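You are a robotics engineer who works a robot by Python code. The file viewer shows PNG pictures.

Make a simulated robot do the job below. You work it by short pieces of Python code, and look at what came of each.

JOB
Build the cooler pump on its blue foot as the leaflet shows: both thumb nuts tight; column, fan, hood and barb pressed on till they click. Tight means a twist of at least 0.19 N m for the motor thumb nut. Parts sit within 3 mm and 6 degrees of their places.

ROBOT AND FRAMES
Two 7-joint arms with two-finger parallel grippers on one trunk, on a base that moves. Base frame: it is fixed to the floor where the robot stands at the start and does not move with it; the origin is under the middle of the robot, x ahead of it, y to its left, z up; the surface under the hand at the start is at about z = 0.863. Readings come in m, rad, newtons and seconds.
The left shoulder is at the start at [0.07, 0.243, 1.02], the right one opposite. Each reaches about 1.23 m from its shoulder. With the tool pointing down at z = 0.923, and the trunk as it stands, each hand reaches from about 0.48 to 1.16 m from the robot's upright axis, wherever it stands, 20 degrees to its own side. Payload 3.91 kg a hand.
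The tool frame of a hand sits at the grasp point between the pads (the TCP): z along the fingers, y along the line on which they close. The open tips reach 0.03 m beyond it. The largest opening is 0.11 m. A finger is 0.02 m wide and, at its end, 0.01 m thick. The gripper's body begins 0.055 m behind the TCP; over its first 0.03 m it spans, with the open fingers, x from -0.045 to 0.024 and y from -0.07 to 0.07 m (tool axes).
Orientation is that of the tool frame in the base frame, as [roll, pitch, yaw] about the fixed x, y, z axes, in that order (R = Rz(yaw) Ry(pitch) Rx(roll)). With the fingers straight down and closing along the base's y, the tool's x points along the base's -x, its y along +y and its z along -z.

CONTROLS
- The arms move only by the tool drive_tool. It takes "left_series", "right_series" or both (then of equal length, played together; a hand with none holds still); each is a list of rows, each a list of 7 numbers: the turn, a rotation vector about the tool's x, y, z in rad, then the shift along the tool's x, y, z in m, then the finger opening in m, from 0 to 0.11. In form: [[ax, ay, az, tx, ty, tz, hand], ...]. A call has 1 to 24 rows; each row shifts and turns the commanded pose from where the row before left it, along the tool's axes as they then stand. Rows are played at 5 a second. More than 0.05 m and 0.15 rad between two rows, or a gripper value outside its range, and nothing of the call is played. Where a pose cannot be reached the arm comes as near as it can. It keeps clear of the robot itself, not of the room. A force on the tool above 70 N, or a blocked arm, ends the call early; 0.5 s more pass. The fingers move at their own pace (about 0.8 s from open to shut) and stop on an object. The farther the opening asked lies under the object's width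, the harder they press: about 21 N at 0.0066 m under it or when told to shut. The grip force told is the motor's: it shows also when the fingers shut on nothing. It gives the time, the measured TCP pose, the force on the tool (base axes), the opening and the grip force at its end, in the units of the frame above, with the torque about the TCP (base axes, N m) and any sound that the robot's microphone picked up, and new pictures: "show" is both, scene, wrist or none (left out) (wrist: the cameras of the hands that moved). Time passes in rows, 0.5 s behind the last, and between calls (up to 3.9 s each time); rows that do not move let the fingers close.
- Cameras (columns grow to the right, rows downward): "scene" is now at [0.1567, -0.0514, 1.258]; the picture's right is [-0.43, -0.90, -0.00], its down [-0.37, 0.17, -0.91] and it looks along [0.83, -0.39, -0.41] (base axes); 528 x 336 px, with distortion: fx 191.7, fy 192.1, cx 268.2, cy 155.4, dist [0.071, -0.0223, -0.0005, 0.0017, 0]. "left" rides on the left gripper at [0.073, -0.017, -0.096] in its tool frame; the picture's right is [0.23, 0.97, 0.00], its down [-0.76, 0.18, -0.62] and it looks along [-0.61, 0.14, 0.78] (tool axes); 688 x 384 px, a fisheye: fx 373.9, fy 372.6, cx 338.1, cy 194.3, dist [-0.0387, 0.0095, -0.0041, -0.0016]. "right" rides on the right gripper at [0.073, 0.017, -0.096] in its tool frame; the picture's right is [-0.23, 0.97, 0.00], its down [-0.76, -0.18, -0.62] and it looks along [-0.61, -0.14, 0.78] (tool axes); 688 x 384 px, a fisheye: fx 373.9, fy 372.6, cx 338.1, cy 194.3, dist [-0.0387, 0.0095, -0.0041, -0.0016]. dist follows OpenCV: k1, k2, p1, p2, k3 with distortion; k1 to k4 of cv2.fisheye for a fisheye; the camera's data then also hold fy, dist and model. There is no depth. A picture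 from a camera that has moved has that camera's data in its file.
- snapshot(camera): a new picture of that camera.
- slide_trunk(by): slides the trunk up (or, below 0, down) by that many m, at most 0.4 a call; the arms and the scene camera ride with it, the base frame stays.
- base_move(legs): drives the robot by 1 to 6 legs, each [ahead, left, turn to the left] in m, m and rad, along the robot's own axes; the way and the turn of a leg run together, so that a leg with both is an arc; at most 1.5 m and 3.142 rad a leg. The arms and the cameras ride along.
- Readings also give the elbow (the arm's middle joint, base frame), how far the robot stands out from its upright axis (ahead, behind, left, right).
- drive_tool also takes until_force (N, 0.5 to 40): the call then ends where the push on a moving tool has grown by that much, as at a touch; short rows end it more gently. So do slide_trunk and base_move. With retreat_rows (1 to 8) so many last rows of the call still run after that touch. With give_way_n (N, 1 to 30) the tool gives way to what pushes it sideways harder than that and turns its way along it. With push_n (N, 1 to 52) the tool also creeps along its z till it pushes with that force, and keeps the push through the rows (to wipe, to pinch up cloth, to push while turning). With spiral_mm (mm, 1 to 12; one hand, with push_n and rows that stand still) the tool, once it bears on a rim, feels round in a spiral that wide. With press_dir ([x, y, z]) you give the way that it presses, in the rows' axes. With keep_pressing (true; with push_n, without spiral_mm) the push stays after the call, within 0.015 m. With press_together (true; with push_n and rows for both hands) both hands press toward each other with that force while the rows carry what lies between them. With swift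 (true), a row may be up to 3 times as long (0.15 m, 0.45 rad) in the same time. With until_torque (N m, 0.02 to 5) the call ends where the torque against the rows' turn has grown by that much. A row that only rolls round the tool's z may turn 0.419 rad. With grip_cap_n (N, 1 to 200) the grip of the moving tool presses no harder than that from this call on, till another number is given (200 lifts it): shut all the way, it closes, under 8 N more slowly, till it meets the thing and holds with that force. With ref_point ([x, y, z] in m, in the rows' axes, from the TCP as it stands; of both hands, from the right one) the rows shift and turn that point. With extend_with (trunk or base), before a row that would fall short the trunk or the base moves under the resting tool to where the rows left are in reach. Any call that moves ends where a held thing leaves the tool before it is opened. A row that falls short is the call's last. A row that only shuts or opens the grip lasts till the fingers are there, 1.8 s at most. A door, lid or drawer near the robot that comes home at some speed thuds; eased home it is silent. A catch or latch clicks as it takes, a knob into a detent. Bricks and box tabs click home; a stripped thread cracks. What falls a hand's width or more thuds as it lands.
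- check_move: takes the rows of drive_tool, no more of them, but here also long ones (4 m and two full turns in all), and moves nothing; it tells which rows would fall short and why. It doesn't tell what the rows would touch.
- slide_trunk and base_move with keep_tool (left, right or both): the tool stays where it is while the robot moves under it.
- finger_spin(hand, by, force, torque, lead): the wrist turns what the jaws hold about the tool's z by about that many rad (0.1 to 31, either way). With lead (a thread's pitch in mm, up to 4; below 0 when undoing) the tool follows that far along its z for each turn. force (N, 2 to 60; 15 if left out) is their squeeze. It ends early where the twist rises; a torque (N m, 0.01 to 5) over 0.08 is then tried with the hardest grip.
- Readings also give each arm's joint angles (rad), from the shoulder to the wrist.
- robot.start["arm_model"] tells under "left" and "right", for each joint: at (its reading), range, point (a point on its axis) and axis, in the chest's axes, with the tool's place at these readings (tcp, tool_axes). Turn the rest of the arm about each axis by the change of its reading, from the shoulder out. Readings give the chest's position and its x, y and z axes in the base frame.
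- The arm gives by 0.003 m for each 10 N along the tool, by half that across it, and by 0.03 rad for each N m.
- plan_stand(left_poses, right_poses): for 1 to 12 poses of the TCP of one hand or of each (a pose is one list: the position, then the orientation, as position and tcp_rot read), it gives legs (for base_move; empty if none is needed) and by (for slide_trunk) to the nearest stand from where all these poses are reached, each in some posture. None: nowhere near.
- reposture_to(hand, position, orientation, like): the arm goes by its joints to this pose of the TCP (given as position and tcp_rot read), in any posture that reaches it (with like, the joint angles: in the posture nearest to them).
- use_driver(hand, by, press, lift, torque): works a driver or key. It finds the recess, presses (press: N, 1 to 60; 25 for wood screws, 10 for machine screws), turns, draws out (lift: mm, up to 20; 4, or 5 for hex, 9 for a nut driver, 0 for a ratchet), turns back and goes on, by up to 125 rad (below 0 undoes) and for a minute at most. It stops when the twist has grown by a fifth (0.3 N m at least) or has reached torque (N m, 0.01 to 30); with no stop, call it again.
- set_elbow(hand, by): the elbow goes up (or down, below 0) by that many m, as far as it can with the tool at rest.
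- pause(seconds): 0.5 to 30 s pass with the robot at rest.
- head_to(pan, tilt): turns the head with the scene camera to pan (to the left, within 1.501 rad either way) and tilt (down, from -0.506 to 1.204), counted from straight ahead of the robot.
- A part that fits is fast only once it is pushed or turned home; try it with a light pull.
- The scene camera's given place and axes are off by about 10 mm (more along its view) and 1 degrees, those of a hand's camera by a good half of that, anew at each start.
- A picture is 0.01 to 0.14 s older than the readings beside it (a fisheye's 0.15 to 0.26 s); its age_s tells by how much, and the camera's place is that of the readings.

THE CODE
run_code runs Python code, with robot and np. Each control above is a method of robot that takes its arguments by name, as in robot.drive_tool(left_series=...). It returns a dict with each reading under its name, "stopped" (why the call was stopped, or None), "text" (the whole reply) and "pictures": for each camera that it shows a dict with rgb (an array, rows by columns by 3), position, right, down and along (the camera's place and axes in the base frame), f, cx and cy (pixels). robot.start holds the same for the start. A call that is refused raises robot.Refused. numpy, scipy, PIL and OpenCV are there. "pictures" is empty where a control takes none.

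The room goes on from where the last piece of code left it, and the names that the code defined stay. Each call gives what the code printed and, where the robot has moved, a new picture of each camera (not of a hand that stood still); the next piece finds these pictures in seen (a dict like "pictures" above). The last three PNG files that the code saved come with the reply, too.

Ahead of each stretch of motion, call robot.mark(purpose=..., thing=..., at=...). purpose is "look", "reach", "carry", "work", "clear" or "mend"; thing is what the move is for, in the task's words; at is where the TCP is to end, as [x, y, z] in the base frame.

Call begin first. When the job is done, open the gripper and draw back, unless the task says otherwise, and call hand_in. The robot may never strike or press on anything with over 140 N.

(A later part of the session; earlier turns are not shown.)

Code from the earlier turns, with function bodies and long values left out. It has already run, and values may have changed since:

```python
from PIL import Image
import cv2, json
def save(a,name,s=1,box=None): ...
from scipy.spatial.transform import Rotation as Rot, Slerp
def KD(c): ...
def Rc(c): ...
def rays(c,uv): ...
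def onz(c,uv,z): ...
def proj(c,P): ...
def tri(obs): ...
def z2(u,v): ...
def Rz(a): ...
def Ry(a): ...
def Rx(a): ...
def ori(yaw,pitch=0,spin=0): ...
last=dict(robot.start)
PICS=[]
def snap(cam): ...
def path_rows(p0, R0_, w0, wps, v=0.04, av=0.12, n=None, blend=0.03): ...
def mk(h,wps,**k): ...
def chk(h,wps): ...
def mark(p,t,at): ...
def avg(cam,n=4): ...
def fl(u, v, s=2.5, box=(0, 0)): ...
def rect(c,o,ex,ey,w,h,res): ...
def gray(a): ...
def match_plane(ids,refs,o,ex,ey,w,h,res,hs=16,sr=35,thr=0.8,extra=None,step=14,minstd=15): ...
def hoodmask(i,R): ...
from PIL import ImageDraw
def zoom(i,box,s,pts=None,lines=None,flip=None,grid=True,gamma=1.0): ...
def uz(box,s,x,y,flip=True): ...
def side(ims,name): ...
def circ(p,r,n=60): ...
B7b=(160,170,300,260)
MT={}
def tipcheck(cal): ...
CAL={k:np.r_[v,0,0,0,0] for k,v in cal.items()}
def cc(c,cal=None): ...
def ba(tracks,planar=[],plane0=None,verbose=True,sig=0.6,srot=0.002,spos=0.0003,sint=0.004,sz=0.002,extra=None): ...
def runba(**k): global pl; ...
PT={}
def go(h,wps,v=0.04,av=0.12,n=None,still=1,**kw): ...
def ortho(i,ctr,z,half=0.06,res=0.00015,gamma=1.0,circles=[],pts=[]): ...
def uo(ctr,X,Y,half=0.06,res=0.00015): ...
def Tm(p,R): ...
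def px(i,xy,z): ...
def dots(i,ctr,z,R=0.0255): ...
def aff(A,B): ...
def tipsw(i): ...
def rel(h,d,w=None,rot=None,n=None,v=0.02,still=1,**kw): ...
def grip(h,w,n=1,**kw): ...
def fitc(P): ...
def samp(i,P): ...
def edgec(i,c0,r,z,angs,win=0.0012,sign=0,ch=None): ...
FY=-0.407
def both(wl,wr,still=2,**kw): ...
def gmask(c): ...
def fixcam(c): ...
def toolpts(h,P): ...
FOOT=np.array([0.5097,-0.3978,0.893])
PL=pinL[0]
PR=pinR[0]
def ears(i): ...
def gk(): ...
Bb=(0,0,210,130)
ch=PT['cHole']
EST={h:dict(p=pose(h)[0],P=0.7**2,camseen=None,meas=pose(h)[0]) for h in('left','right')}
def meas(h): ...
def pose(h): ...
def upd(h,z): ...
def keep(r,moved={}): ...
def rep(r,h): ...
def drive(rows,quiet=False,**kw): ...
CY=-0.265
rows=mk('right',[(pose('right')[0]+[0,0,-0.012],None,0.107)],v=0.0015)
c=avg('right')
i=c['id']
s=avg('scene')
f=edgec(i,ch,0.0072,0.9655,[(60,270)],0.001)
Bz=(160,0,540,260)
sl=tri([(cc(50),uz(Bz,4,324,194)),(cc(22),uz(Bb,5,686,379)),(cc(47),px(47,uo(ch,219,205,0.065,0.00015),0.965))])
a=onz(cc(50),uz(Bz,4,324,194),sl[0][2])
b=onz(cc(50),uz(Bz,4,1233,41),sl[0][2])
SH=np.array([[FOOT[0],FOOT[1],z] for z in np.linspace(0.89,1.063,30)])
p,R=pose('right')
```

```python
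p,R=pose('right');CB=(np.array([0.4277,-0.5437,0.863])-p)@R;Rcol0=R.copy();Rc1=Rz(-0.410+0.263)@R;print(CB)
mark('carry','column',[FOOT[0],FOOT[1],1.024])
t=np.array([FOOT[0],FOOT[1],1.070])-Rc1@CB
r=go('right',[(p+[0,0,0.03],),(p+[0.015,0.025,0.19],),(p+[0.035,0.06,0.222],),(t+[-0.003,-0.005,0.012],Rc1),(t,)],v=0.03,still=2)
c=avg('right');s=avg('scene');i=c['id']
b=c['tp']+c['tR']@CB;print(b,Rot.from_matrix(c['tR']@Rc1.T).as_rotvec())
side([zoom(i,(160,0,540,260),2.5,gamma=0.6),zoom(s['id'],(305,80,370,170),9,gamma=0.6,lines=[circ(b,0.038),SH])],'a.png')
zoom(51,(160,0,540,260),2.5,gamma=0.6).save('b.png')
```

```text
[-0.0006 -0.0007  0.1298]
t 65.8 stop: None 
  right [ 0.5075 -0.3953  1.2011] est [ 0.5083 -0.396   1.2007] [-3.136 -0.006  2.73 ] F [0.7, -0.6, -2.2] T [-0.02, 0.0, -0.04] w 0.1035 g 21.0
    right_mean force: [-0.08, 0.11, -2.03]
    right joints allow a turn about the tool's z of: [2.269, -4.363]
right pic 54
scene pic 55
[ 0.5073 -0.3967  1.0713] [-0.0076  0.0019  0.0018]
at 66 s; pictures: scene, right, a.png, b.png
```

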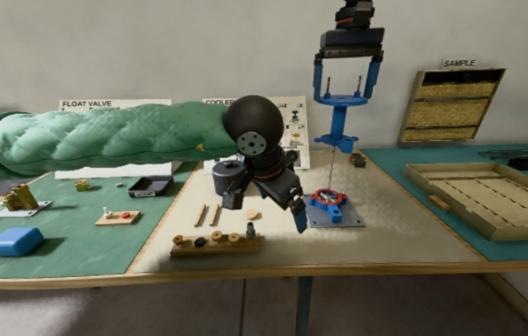

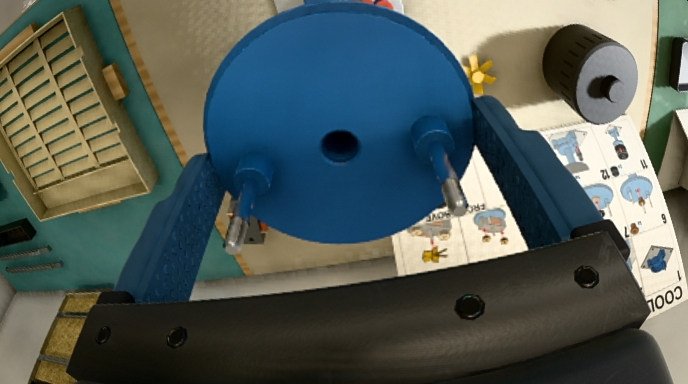

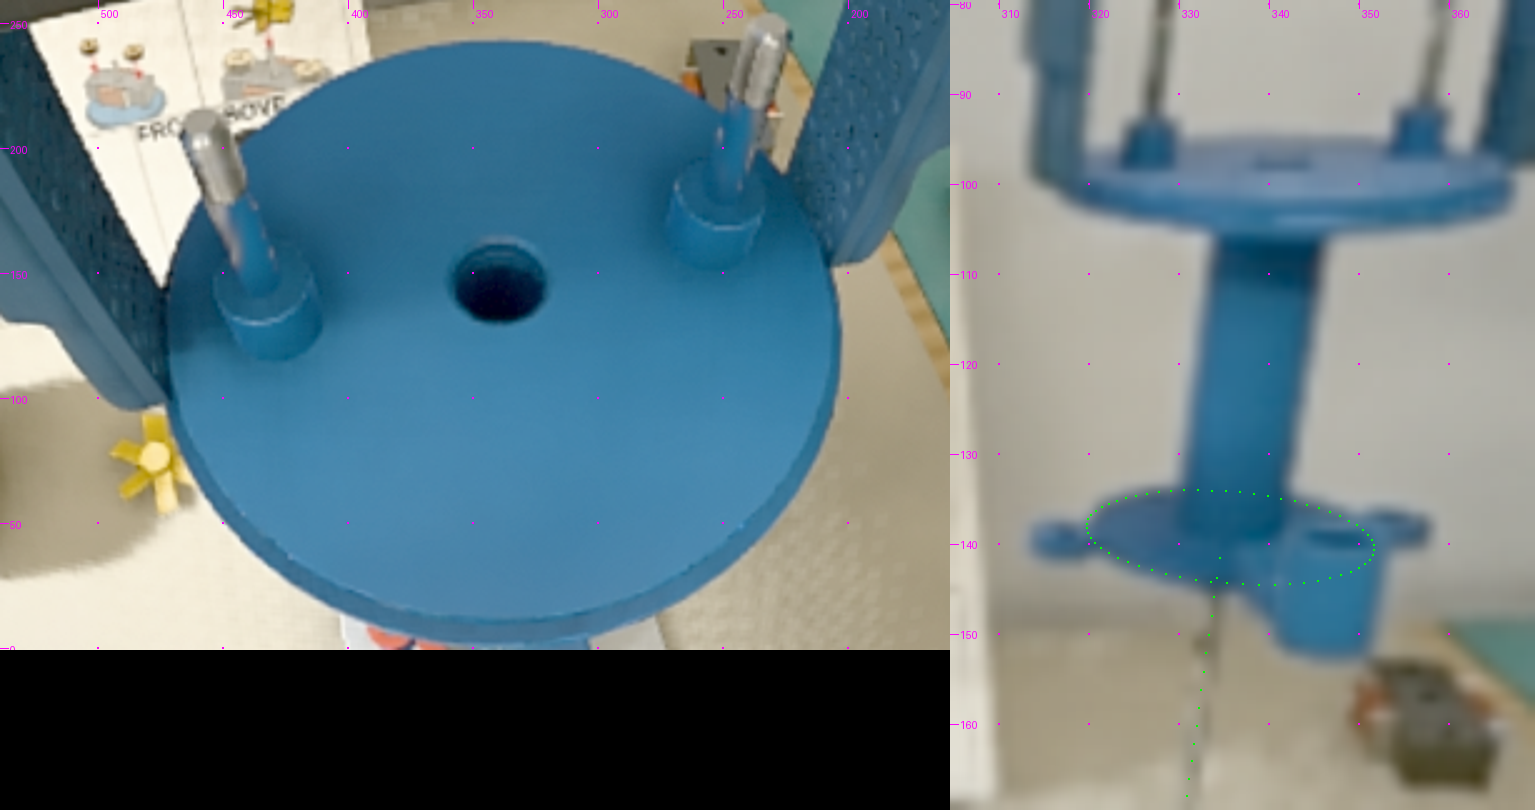

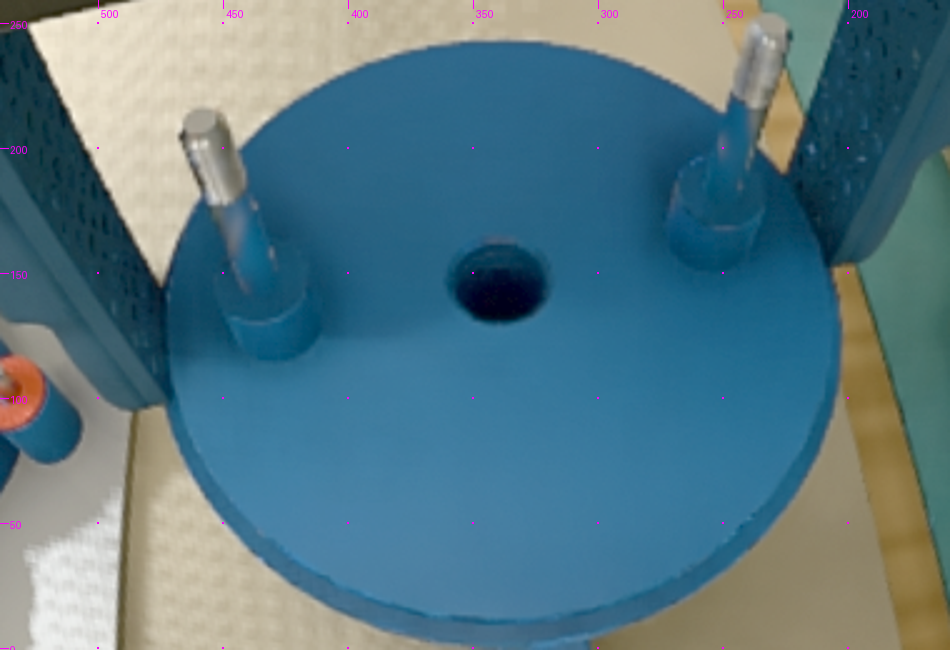

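```python
p,R=pose('right');Rh=Rot.from_rotvec([0.004,-0.001,-0.001]).as_matrix()@R
def colat(z,R=Rh): return np.array([FOOT[0],FOOT[1],z])-R@CB
r=go('right',[(colat(1.068),Rh),(colat(1.045),)],v=0.004,still=0,until_force=3.5)
if not r['stopped']:
    r=go('right',[(colat(0.975),)],v=0.015,still=0)
    r=go('right',[(colat(0.909),)],v=0.005,still=2,until_force=4)
c=avg('right');s=avg('scene');l=avg('left');i=c['id']
b=c['tp']+c['tR']@CB;print(b,Rot.from_matrix(c['tR']@Rc1.T).as_rotvec())
zoom(l['id'],(230,180,390,290),9,gamma=0.6).save('a.png')
```

```text
t 68.0 stop: None 
  right [ 0.513  -0.3979  1.1725] est [ 0.5116 -0.3975  1.1737] [ 3.138 -0.008  2.731] F [0.9, -0.2, -2.4] T [0.01, -0.02, 0.01] w 0.1035 g 21.4
    right joints allow a turn about the tool's z of: [2.269, -4.189]
t 69.9 stop: None 
  right [ 0.5105 -0.398   1.1048] est [ 0.5104 -0.3977  1.1048] [ 3.138 -0.008  2.731] F [-0.4, -0.1, -2.1] T [0.0, -0.03, 0.01] w 0.1035 g 21.3
    right joints allow a turn about the tool's z of: [2.094, -4.189]
t 73.4 stop: None 
  right [ 0.5089 -0.3965  1.0361] est [ 0.5093 -0.3967  1.0369] [ 3.138 -0.008  2.731] F [-1.1, -0.1, -2.0] T [-0.05, 0.0, 0.01] w 0.1035 g 21.6
    right_mean force: [0.0, -0.18, -1.92]
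    right joints allow a turn about the tool's z of: [2.094, -4.189]
right pic 56
scene pic 57
left pic 58
[ 0.5093 -0.3961  0.9066] [ 0.0013 -0.      0.0015]
at 73 s; pictures: scene, right, a.png
```

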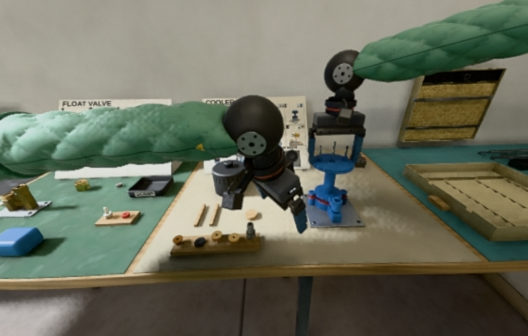

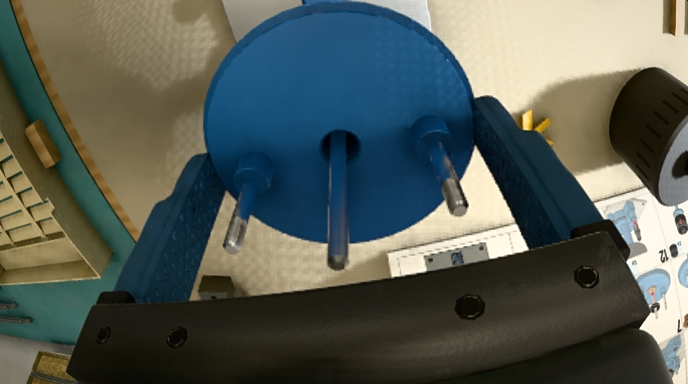

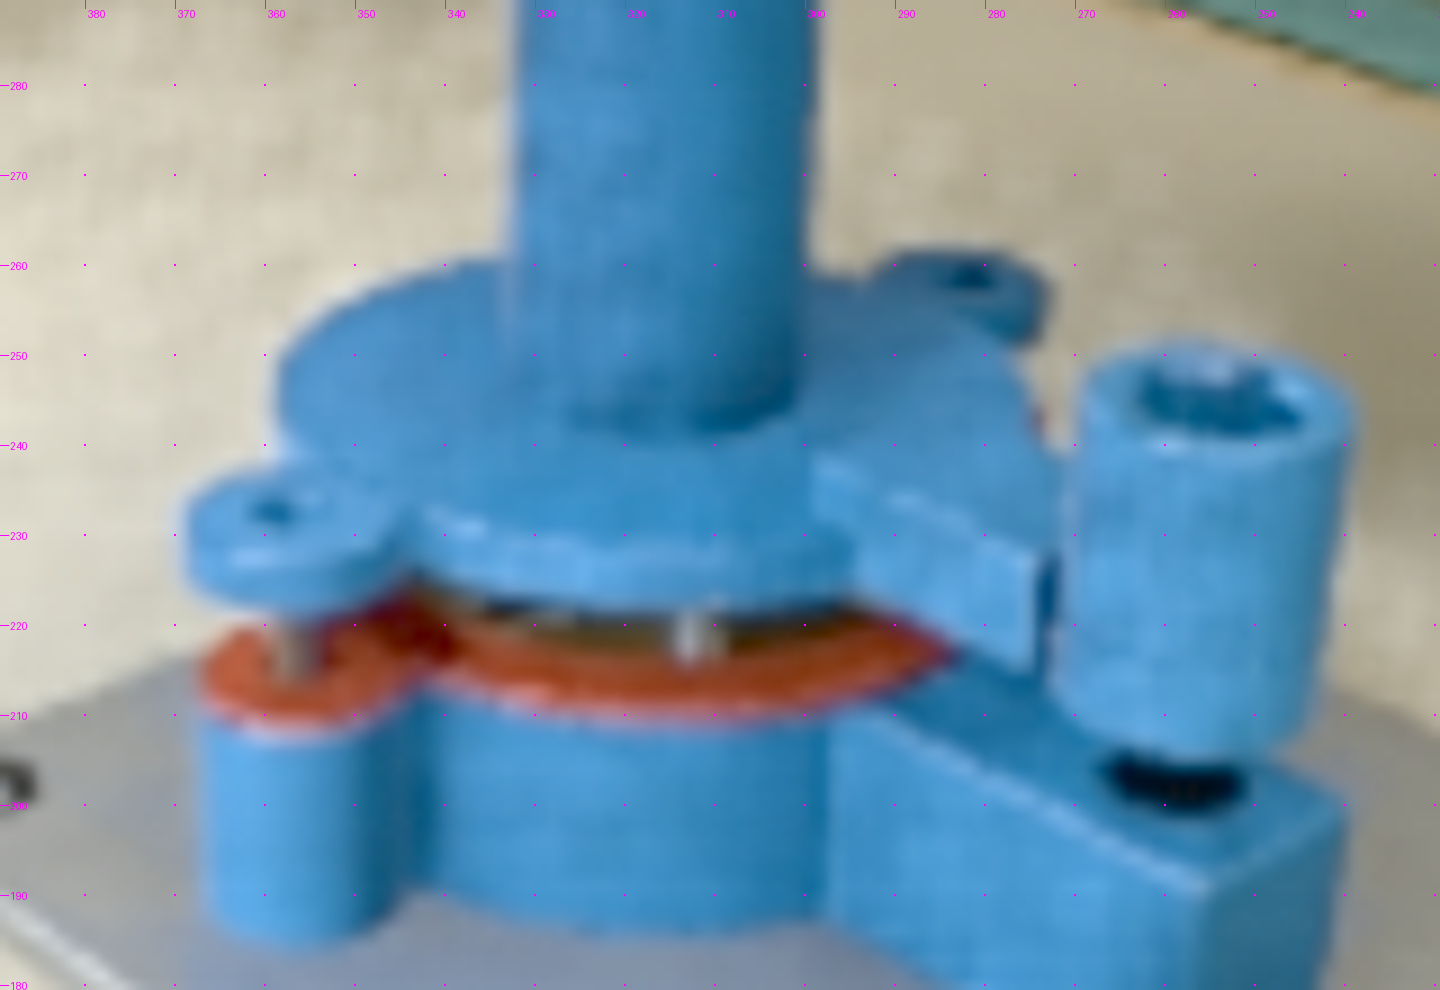

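```python
def az(i,uv): d=rays(cc(i),uv)[0];return np.arctan2(d[1],d[0])
Bq=(230,180,390,290);cp=cc(58)['position']
sh=cv2.phaseCorrelate(gray(PICS[52]['rgb'])[110:200,230:420],gray(PICS[58]['rgb'])[110:200,230:420])[0];print(sh)
sh48=cv2.phaseCorrelate(gray(PICS[48]['rgb'])[110:200,230:420],gray(PICS[58]['rgb'])[110:200,230:420])[0];print(sh48)
B48=(260,190,390,275)
for n_,a,b,P in [('near',uz(Bq,9,272,513),np.add(uz(B48,6,1067-866,288),sh48),PL),('far',uz(Bq,9,968,277),np.add(uz(B48,6,1505-866,126),sh48),PR),('out',uz(Bq,9,1218,400),uz(Bq,9,1175,782),PT['outlet'])]:
    print(n_,'left by',(az(58,a)-az(58,b))*np.linalg.norm((P-cp)[:2]),'az',az(58,a))
side([zoom(56,(300,110,380,280),6,gamma=0.6,lines=[SH,np.array([PICS[56]['tp']+PICS[56]['tR']@CB+[0,0,z] for z in np.linspace(0.1,0.157,20)])]),zoom(57,(300,170,360,230),15,gamma=0.6)],'a.png')
```

```text
(0.02741922687641818, -0.14302736978727637)
(0.08020464921591497, -0.04941377937405633)
near left by 0.0025410604903115205 az -1.0614086014913802
far left by -0.0007234682113301049 az -1.2851831289961313
out left by 0.0003789081827513259 az -1.3689824187630508
at 73 s; pictures: a.png
```

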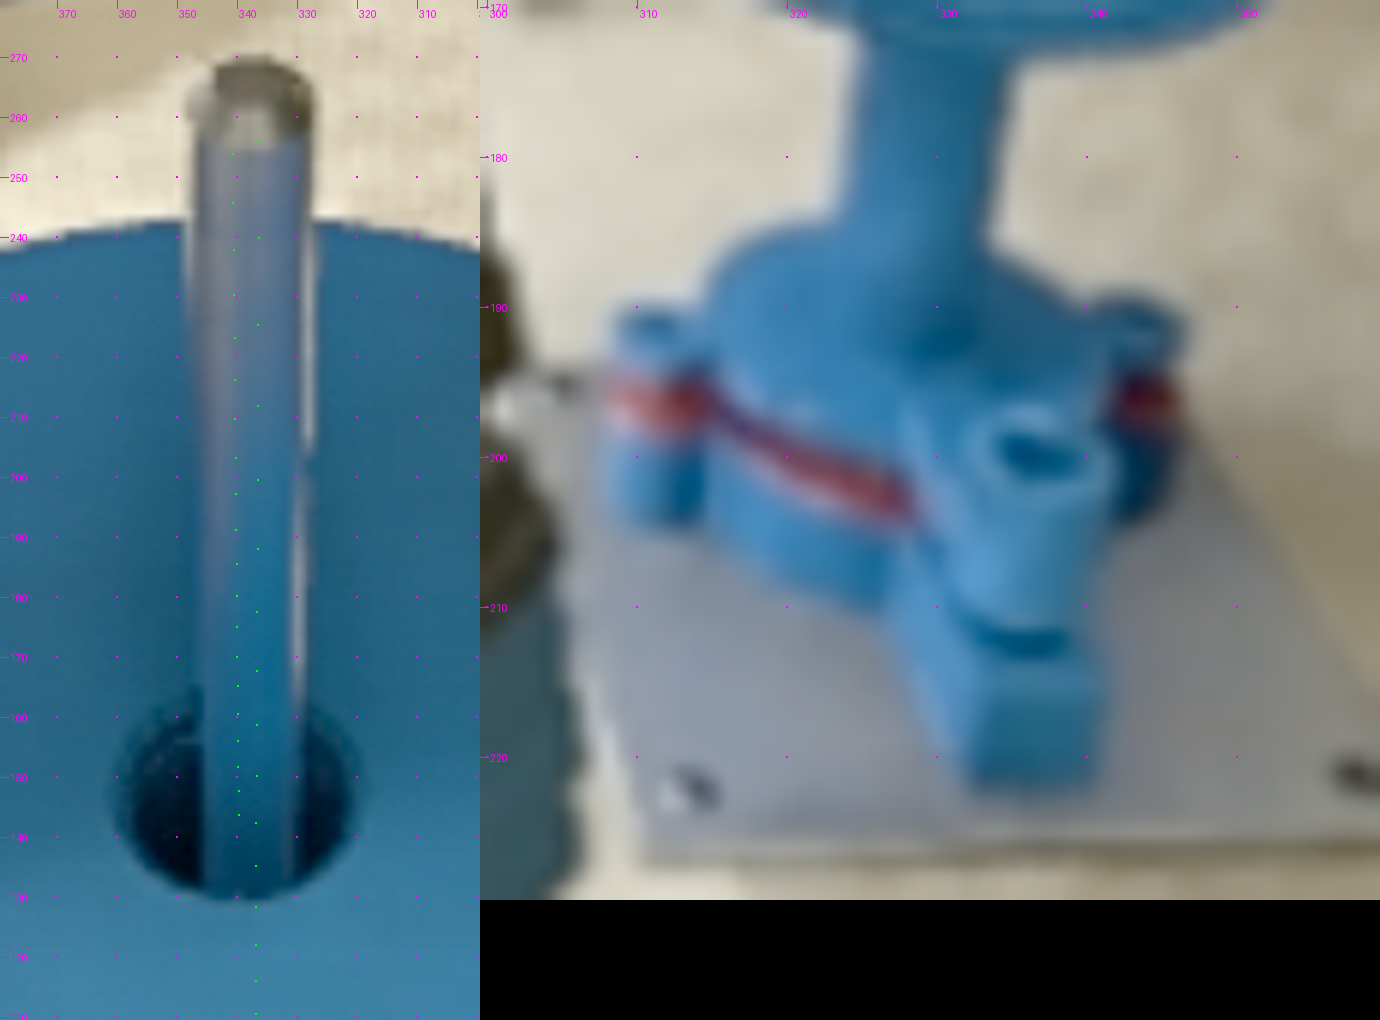

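```python
def vview(i,P,half=0.03,z0=0.87,z1=0.93,res=0.0001,gamma=0.6):
    # vertical plane through P, facing the camera; grid in mm about P
    d=(np.array(P)-cc(i)['position'])*[1,1,0];d/=np.linalg.norm(d);ex_=np.array([d[1],-d[0],0])
    o=np.array([P[0],P[1],z1])-half*ex_;w,h=int(2*half/res),int((z1-z0)/res)
    a=rect(i,o,ex_,np.array([0,0,-1.]),w,h,res)[0];im=Image.fromarray((255*(a/255.)**gamma).astype(np.uint8));dr=ImageDraw.Draw(im)
    for x in np.arange(-int(half*200),int(half*200)+1)*0.005:
        X=(x+half)/res;dr.text((X-4,2),'%d'%round(x*1000),fill='magenta')
        for z in np.arange(np.ceil(z0*200),z1*200)/200:
            Y=(z1-z)/res;dr.rectangle([X-1,Y-1,X,Y],fill='yellow' if abs(x)<1e-6 else 'magenta')
    for z in np.arange(np.ceil(z0*100),z1*100)/100: dr.text((2,(z1-z)/res-5),'%.2f'%z,fill='magenta')
    return im
side([vview(58,PL,0.02,0.87,0.925,0.00008),vview(58,PR,0.02,0.87,0.925,0.00008),vview(58,PT['outlet'],0.02,0.885,0.94,0.00008)],'a.png')
side([vview(52,PL,0.02,0.87,0.925,0.00008),vview(52,PR,0.02,0.87,0.925,0.00008),vview(52,PT['outlet'],0.02,0.885,0.94,0.00008)],'b.png')
```

```text
at 73 s; pictures: a.png, b.png
```

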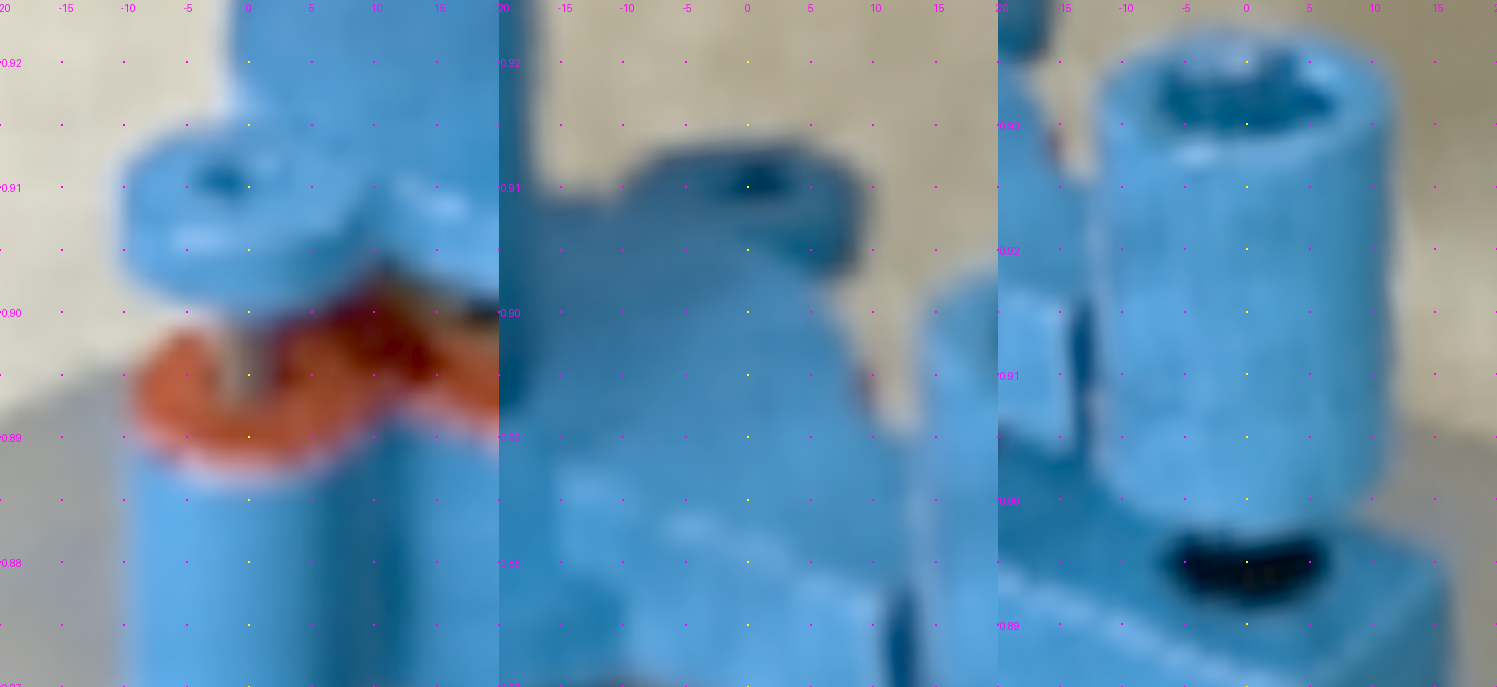

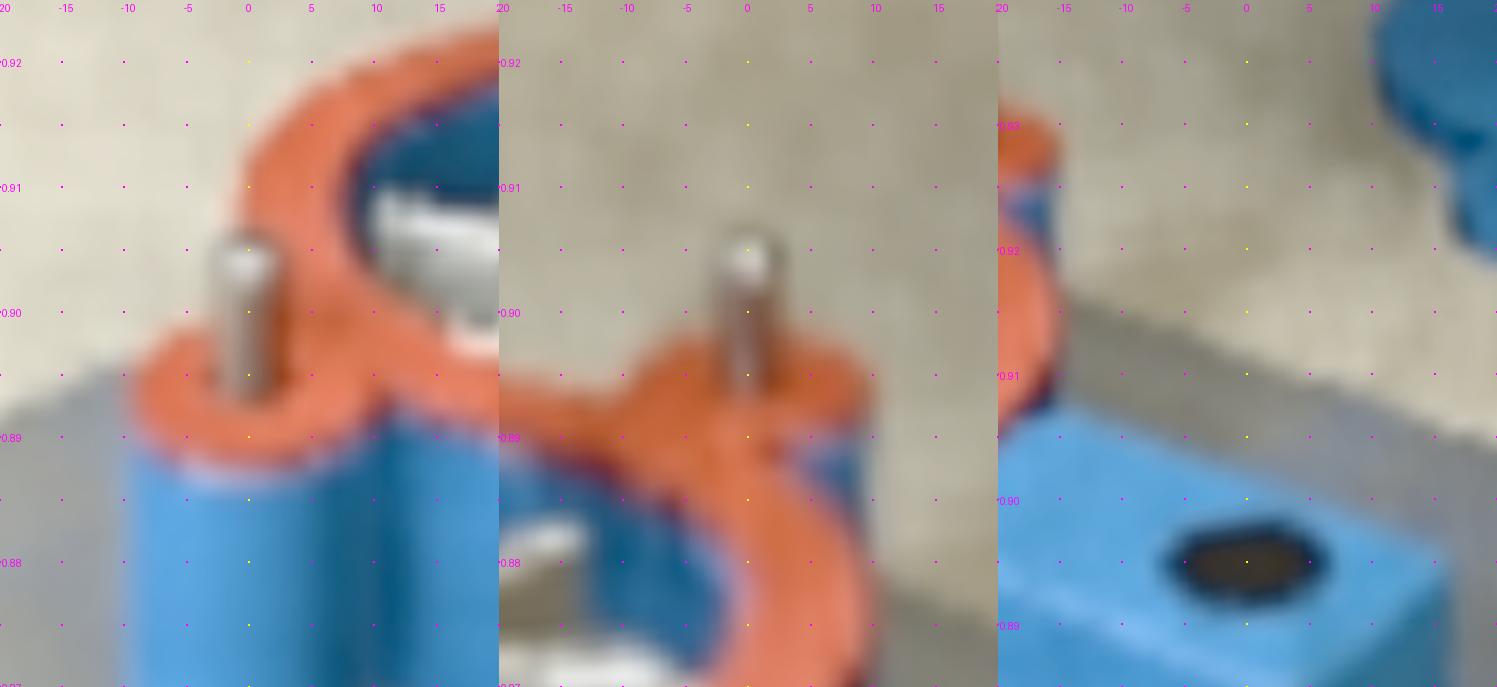

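```python
p,R=pose('right');d=np.array([-0.0003,-0.0006,0])
r=go('right',[(p+d+[0,0,-0.0003],),(p+d+[0,0,-0.014],)],v=0.0016,still=0,until_force=8)
l=avg('left')
side([vview(l['id'],PL,0.02,0.87,0.925,0.00008),vview(l['id'],PR,0.02,0.87,0.925,0.00008),vview(l['id'],PT['outlet'],0.02,0.885,0.94,0.00008)],'a.png')
```

```text
t 76.3 stop: stopped in row 11 (right hand): the force on the tool changed by as much as was asked; the commanded pose now lies on the row's line, as far along as the tool got 
  right [ 0.509  -0.3984  1.026 ] est [ 0.509  -0.3984  1.0261] [-3.141 -0.007  2.729] F [2.9, -0.9, -4.4] T [-0.05, -0.06, 0.02] w 0.1035 g 21.4
    right joints allow a turn about the tool's z of: [2.094, -4.189]
    heard: snap
left pic 59
at 76 s; pictures: scene, right, a.png
```

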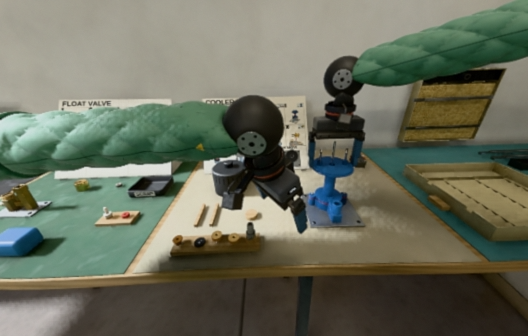

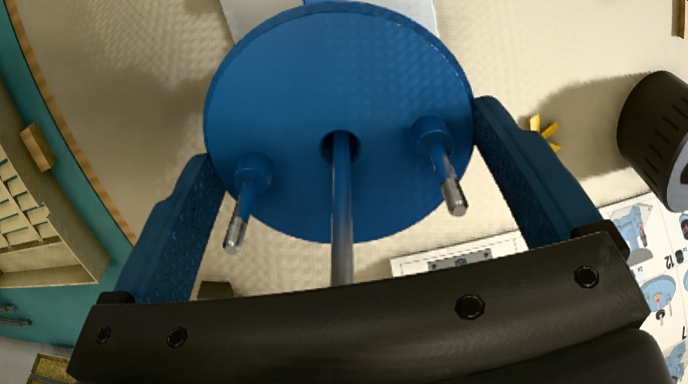

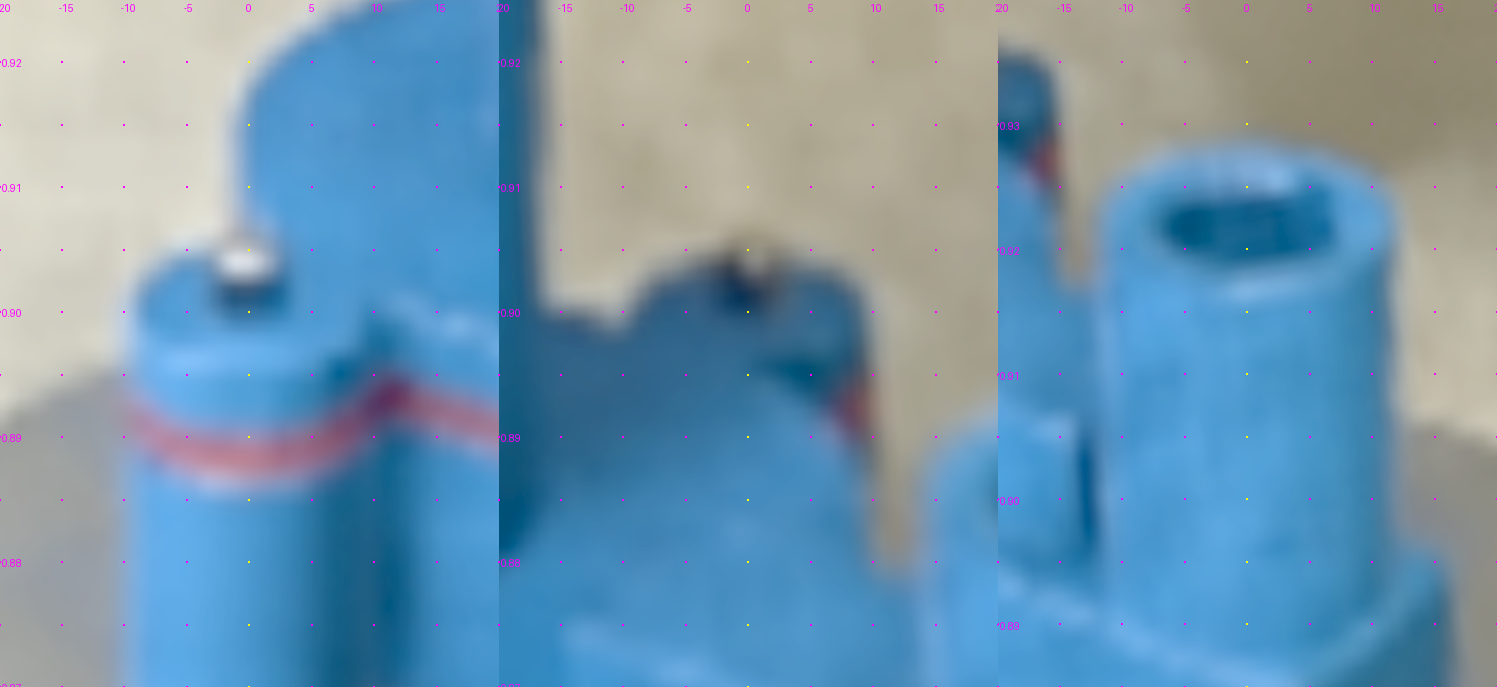

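```python
mark('work','column',pose('right')[0])
r=rel('right',[0,0,-0.004],n=2,still=2)
r=rel('right',[0,0,0.0055],n=3,still=2)
l=avg('left');c=avg('right')
side([vview(l['id'],PL,0.02,0.87,0.925,0.00008),vview(l['id'],PR,0.02,0.87,0.925,0.00008),vview(l['id'],PT['outlet'],0.02,0.885,0.94,0.00008)],'a.png')
```

```text
t 77.1 stop: None 
  right [ 0.5089 -0.3984  1.026 ] est [ 0.5089 -0.3984  1.0242] [ 3.141 -0.005  2.729] F [1.7, -1.0, 7.3] T [-0.21, -0.01, 0.01] w 0.1035 g 21.8
    right_mean force: [2.26, -1.68, 5.99]
    right joints allow a turn about the tool's z of: [2.094, -4.189]
t 78.2 stop: None 
  right [ 0.5089 -0.3984  1.026 ] est [ 0.5089 -0.3984  1.0281] [ 3.141 -0.005  2.729] F [2.9, 1.8, -8.2] T [-0.13, -0.05, 0.0] w 0.1035 g 20.5
    right_mean force: [3.37, 1.78, -7.11]
    right joints allow a turn about the tool's z of: [2.094, -4.189]
left pic 60
right pic 61
at 78 s; pictures: scene, a.png
```

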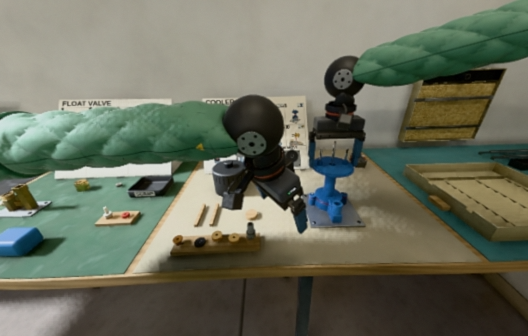

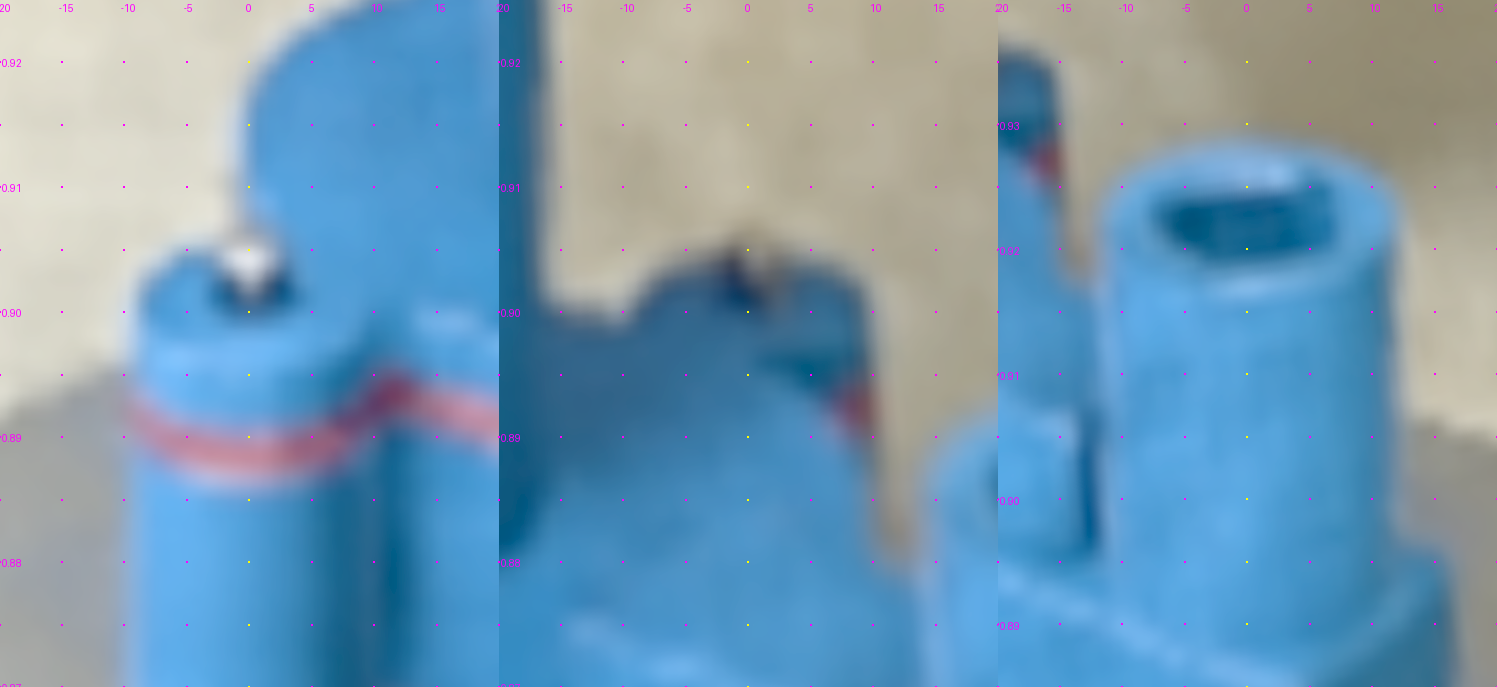

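```python
print(last['left_elbow'],last['left_joint angles'])
mark('clear','column',[FOOT[0],FOOT[1],1.115])
drive({'right':[[0,0,0,0,0,0.002,0.085],[0,0,0,0,0,0,0.11]]})
EST['right']['p']=meas('right')[0]
p,R=pose('right');MY=-0.596+np.pi/2;m2=PT['m2']
wr=[(p+[0,0,0.085],),(p+[0.03,-0.06,0.10],ori(-0.2)),([m2[0]-0.01,m2[1]+0.02,1.05],ori(MY-0.1)),([m2[0],m2[1],0.975],ori(MY))]
wl=[([0.47,-0.14,1.02],ori(-1.1,np.radians(12),-0.12)),([0.545,0.008,0.99],ori(-0.8),0.04),([0.5465,0.010,0.96],)]
chk('left',wl);chk('right',wr)
```

```text
[0.5999, 0.3256, 1.1261] [1.749, 0.216, -1.374, 2.229, -1.574, 1.436, -2.452]
t 79.1 stop: None 
  right [ 0.5085 -0.3979  1.0258] est [ 0.5091 -0.3981  1.0255] [ 3.141 -0.006  2.729] F [-0.7, 0.6, 2.0] T [-0.04, 0.05, -0.06] w 0.1097 g 0.1
    right joints allow a turn about the tool's z of: [2.094, -4.189]
every row is in reach
every row is in reach
at 79 s; pictures: scene, right
```

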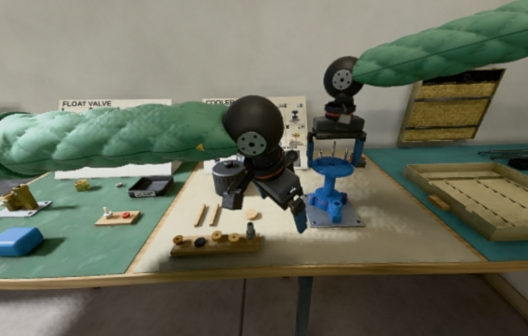

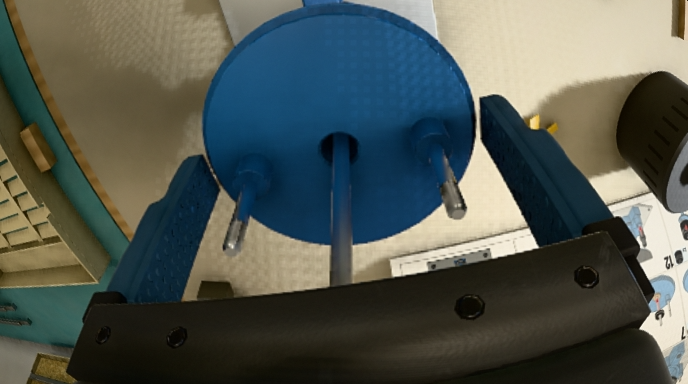

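```python
c=avg('right')
mark('reach','bush',[0.5465,0.010,0.912])
r=both(wl,wr)
print(last['left_elbow'],last['right_elbow'])
c=avg('right');l=avg('left');s=avg('scene')
zoom(l['id'],(0,0,460,200),4).save('a.png')
```

```text
right pic 62
t 84.1 stop: None 
  left [0.5468 0.0105 0.9606] est [0.5467 0.0104 0.9604] [ 3.141 -0.001  2.34 ] F [0.2, 0.2, 0.9] T [-0.02, -0.01, 0.0] w 0.0399 g 0.0
    left_mean force: [-0.03, 0.08, -0.38]
    left joints allow a turn about the tool's z of: [0.698, -5.934]
t 84.1 stop: None 
  right [ 0.6646 -0.6939  0.9782] est [ 0.6646 -0.6939  0.9782] [-3.142  0.003 -2.171] F [0.4, -0.4, 0.4] T [0.01, -0.01, -0.04] w 0.1103 g 0.0
    right_mean force: [0.18, 0.2, 0.05]
    right joints allow a turn about the tool's z of: [4.189, -2.094]
[0.5346, 0.5103, 1.1016] [0.1558, -0.755, 1.1866]
right pic 63
left pic 64
scene pic 65
at 84 s; pictures: scene, right, left, a.png
```

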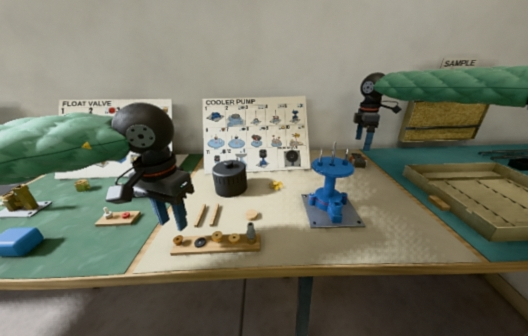

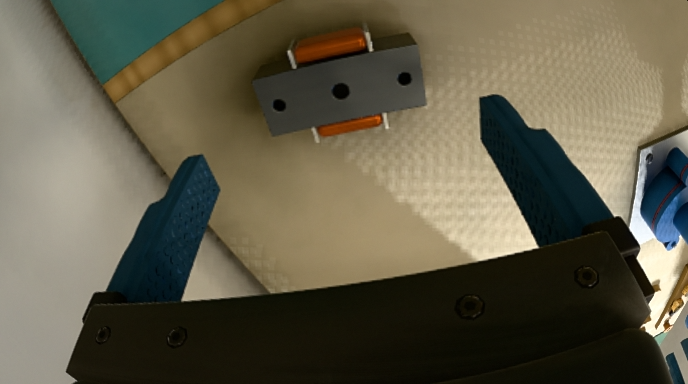

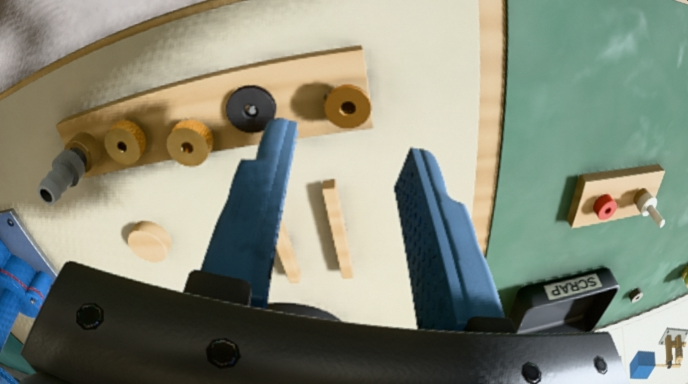

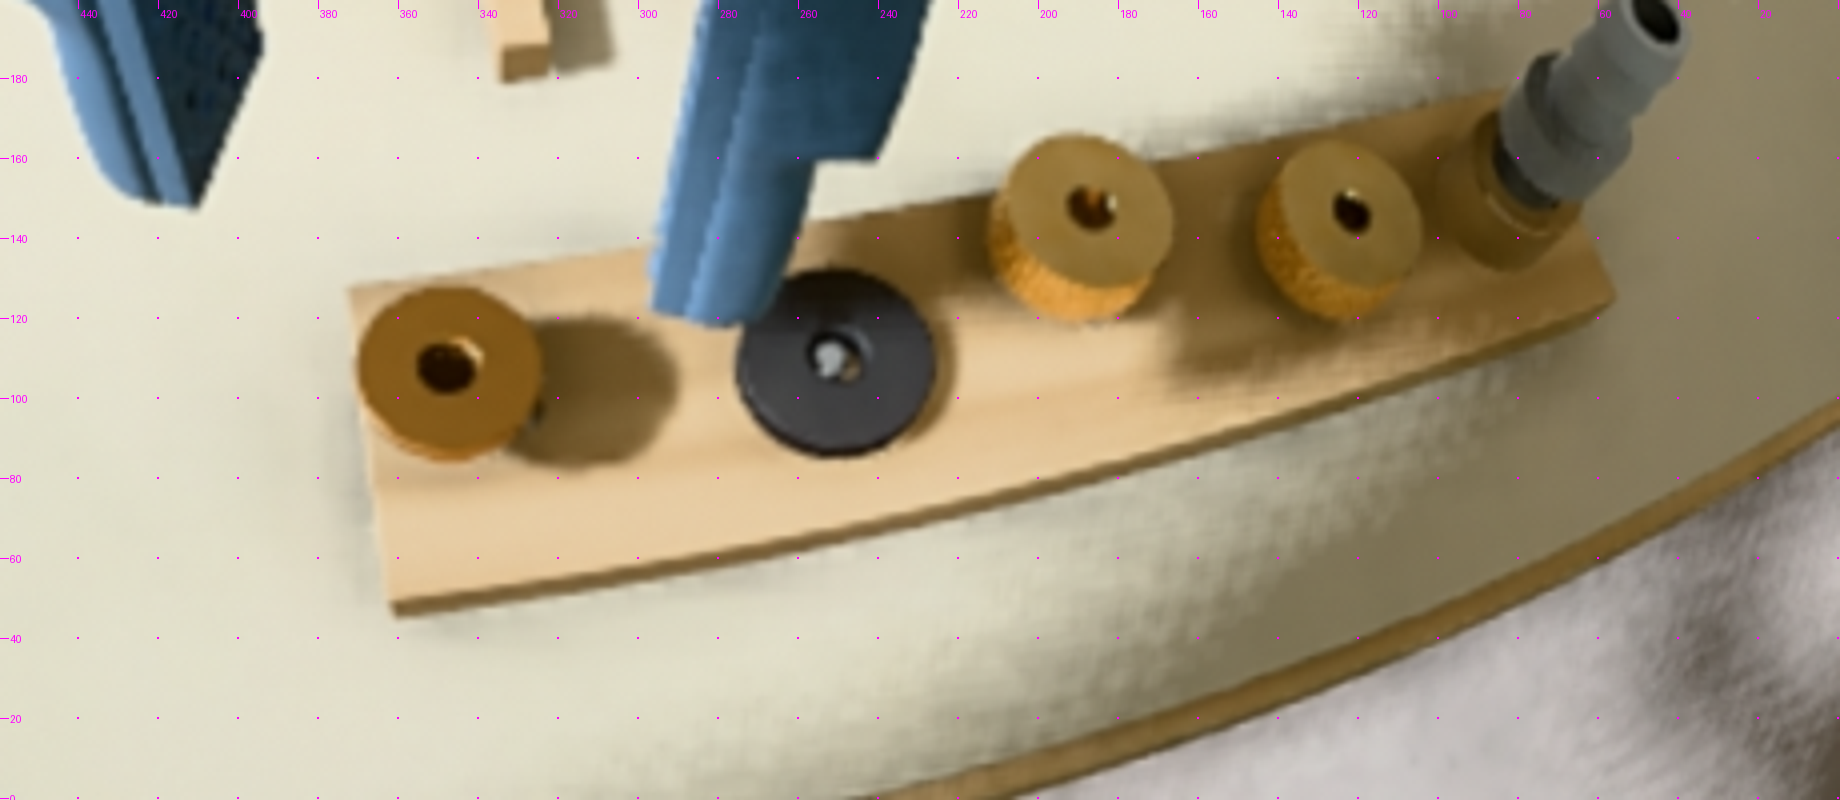

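```python
Br=(0,0,460,200)
MT['bush'].append((64,uz(Br,4,448,365)))
MT['washer']=[(64,uz(Br,4,837,358)),(7,uz(B7b,10,396,716,False))]
MT['nut1']=[(64,uz(Br,4,1090,207)),(7,uz(B7b,10,561,641,False))]
MT['nut2']=[(64,uz(Br,4,1352,210)),(7,uz(B7b,10,735,662,False))]
MT['barb']=[(64,uz(Br,4,1655,15)),(7,uz(B7b,10,895,534,False)),(35,(503,14.5))]
MT['rackFL']=[(64,uz(Br,4,390,603)),(7,uz(B7b,10,90,824,False))]
MT['rackBL']=[(64,uz(Br,4,347,288)),(5,fl(272,884))]
for k,uv in dict(m1=(404.5,79),m2=(341,91),m3=(279.5,105.5)).items(): MT[k].append((63,uv))
runba(srot=0.0015,spos=0.0006,sz=0.0005,verbose=False)
print(CAL)
b=PT['bush'];f=edgec(64,b,0.0109,b[2],[(-150,60)],0.001)
side([ortho(64,b,b[2],0.025,0.00007,circles=[f]),ortho(5,b,b[2],0.025,0.00007,circles=[f])],'a.png')
save(PICS[3]['rgb'][::-1,::-1],'b.png',7,(150,230,340,345))
```

```text
outlet [ 0.4479 -0.3713  0.894 ] [0.4 0.2 0.2 0.4 0.2]
scrFL [ 0.4618 -0.3135  0.8692] [0.2 0.2 0.1 0.1]
scrFR [ 0.4156 -0.4203  0.8684] [0.2 0.2 0.4 0.1 0.3]
plFL [ 0.4554 -0.2991  0.8673] [0.2 0.2 0.1]
plFR [ 0.4006 -0.4256  0.8677] [0.4 0.3 0.2]
plBL [ 0.5809 -0.354   0.8666] [0.2 0.3 0.  0.1]
strainer [ 0.571  -0.1741  0.8758] [0.1 0.2]
bush [0.5468 0.0102 0.8871] [0.1 0.1 0.1]
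fan [ 0.6655 -0.3039  0.874 ] [0.6 0.7 0.3 0.2 0.2 0.4]
knob [ 0.7274 -0.1605  0.9581] [0. 0.]
m1 [ 0.6382 -0.671   0.8873] [0.4 0.4 0.3 0.2]
m2 [ 0.6662 -0.6902  0.8873] [0.3 0.2 0.2 0.1]
m3 [ 0.6946 -0.7092  0.887 ] [0.2 0.4 0.4 0.3]
ear1 [ 0.6686 -0.5352  0.8618] [0.4 0.8 0.2 0.1 0.8]
st0 [ 0.5696 -0.1735  0.8799] [0.1 0. ]
st1 [ 0.5928 -0.174   0.8795] [0.2 0.1]
st2 [ 0.5464 -0.1733  0.8798] [0. 0.]
st3 [ 0.5672 -0.1503  0.881 ] [0.1 0. ]
st4 [ 0.5673 -0.1968  0.8794] [0. 0.]
ear2 [ 0.7467 -0.5837  0.8622] [0.3 0.3]
shaft [ 0.5853 -0.5653  1.0481] [0.1 0.1]
cEarL [ 0.4396 -0.5007  0.8655] [0.2 0.1 0.2]
cOut [ 0.362  -0.5261  0.888 ] [0.2 0.2 0.1]
cHole [ 0.4281 -0.5431  0.9644] [0.3 0.3 0.1]
cStudL [ 0.4374 -0.5122  1.0093] [0.1 0.1 0.3]
washer [ 0.5254 -0.0349  0.8745] [0. 0.]
nut1 [ 0.5197 -0.073   0.885 ] [0.  0.1]
nut2 [ 0.4947 -0.1079  0.8849] [0.  0.1]
barb [ 0.4789 -0.144   0.923 ] [0.1 0.3 0.1]
rackFL [0.5292 0.0294 0.8718] [0.  0.2]
rackBL [0.5692 0.0122 0.8719] [0.4 0.7]
{'left': array([ 0.0081,  0.0016, -0.0117, -0.0041, -0.0052,  0.0091, -0.0004, -0.001 ,  0.0021, -0.0007]), 'right': array([ 0.0036,  0.0009, -0.0001,  0.0002,  0.0001,  0.0023,  0.0038, -0.0005, -0.0016, -0.0005]), 'scene': array([-0.0248, -0.0148,  0.0148, -0.0038,  0.0102,  0.0069, -0.    , -0.0009, -0.0015, -0.0002])}
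circle [0.5465 0.0102 0.0108] n 65 of 70 sd 0.14
at 84 s; pictures: a.png, b.png
```

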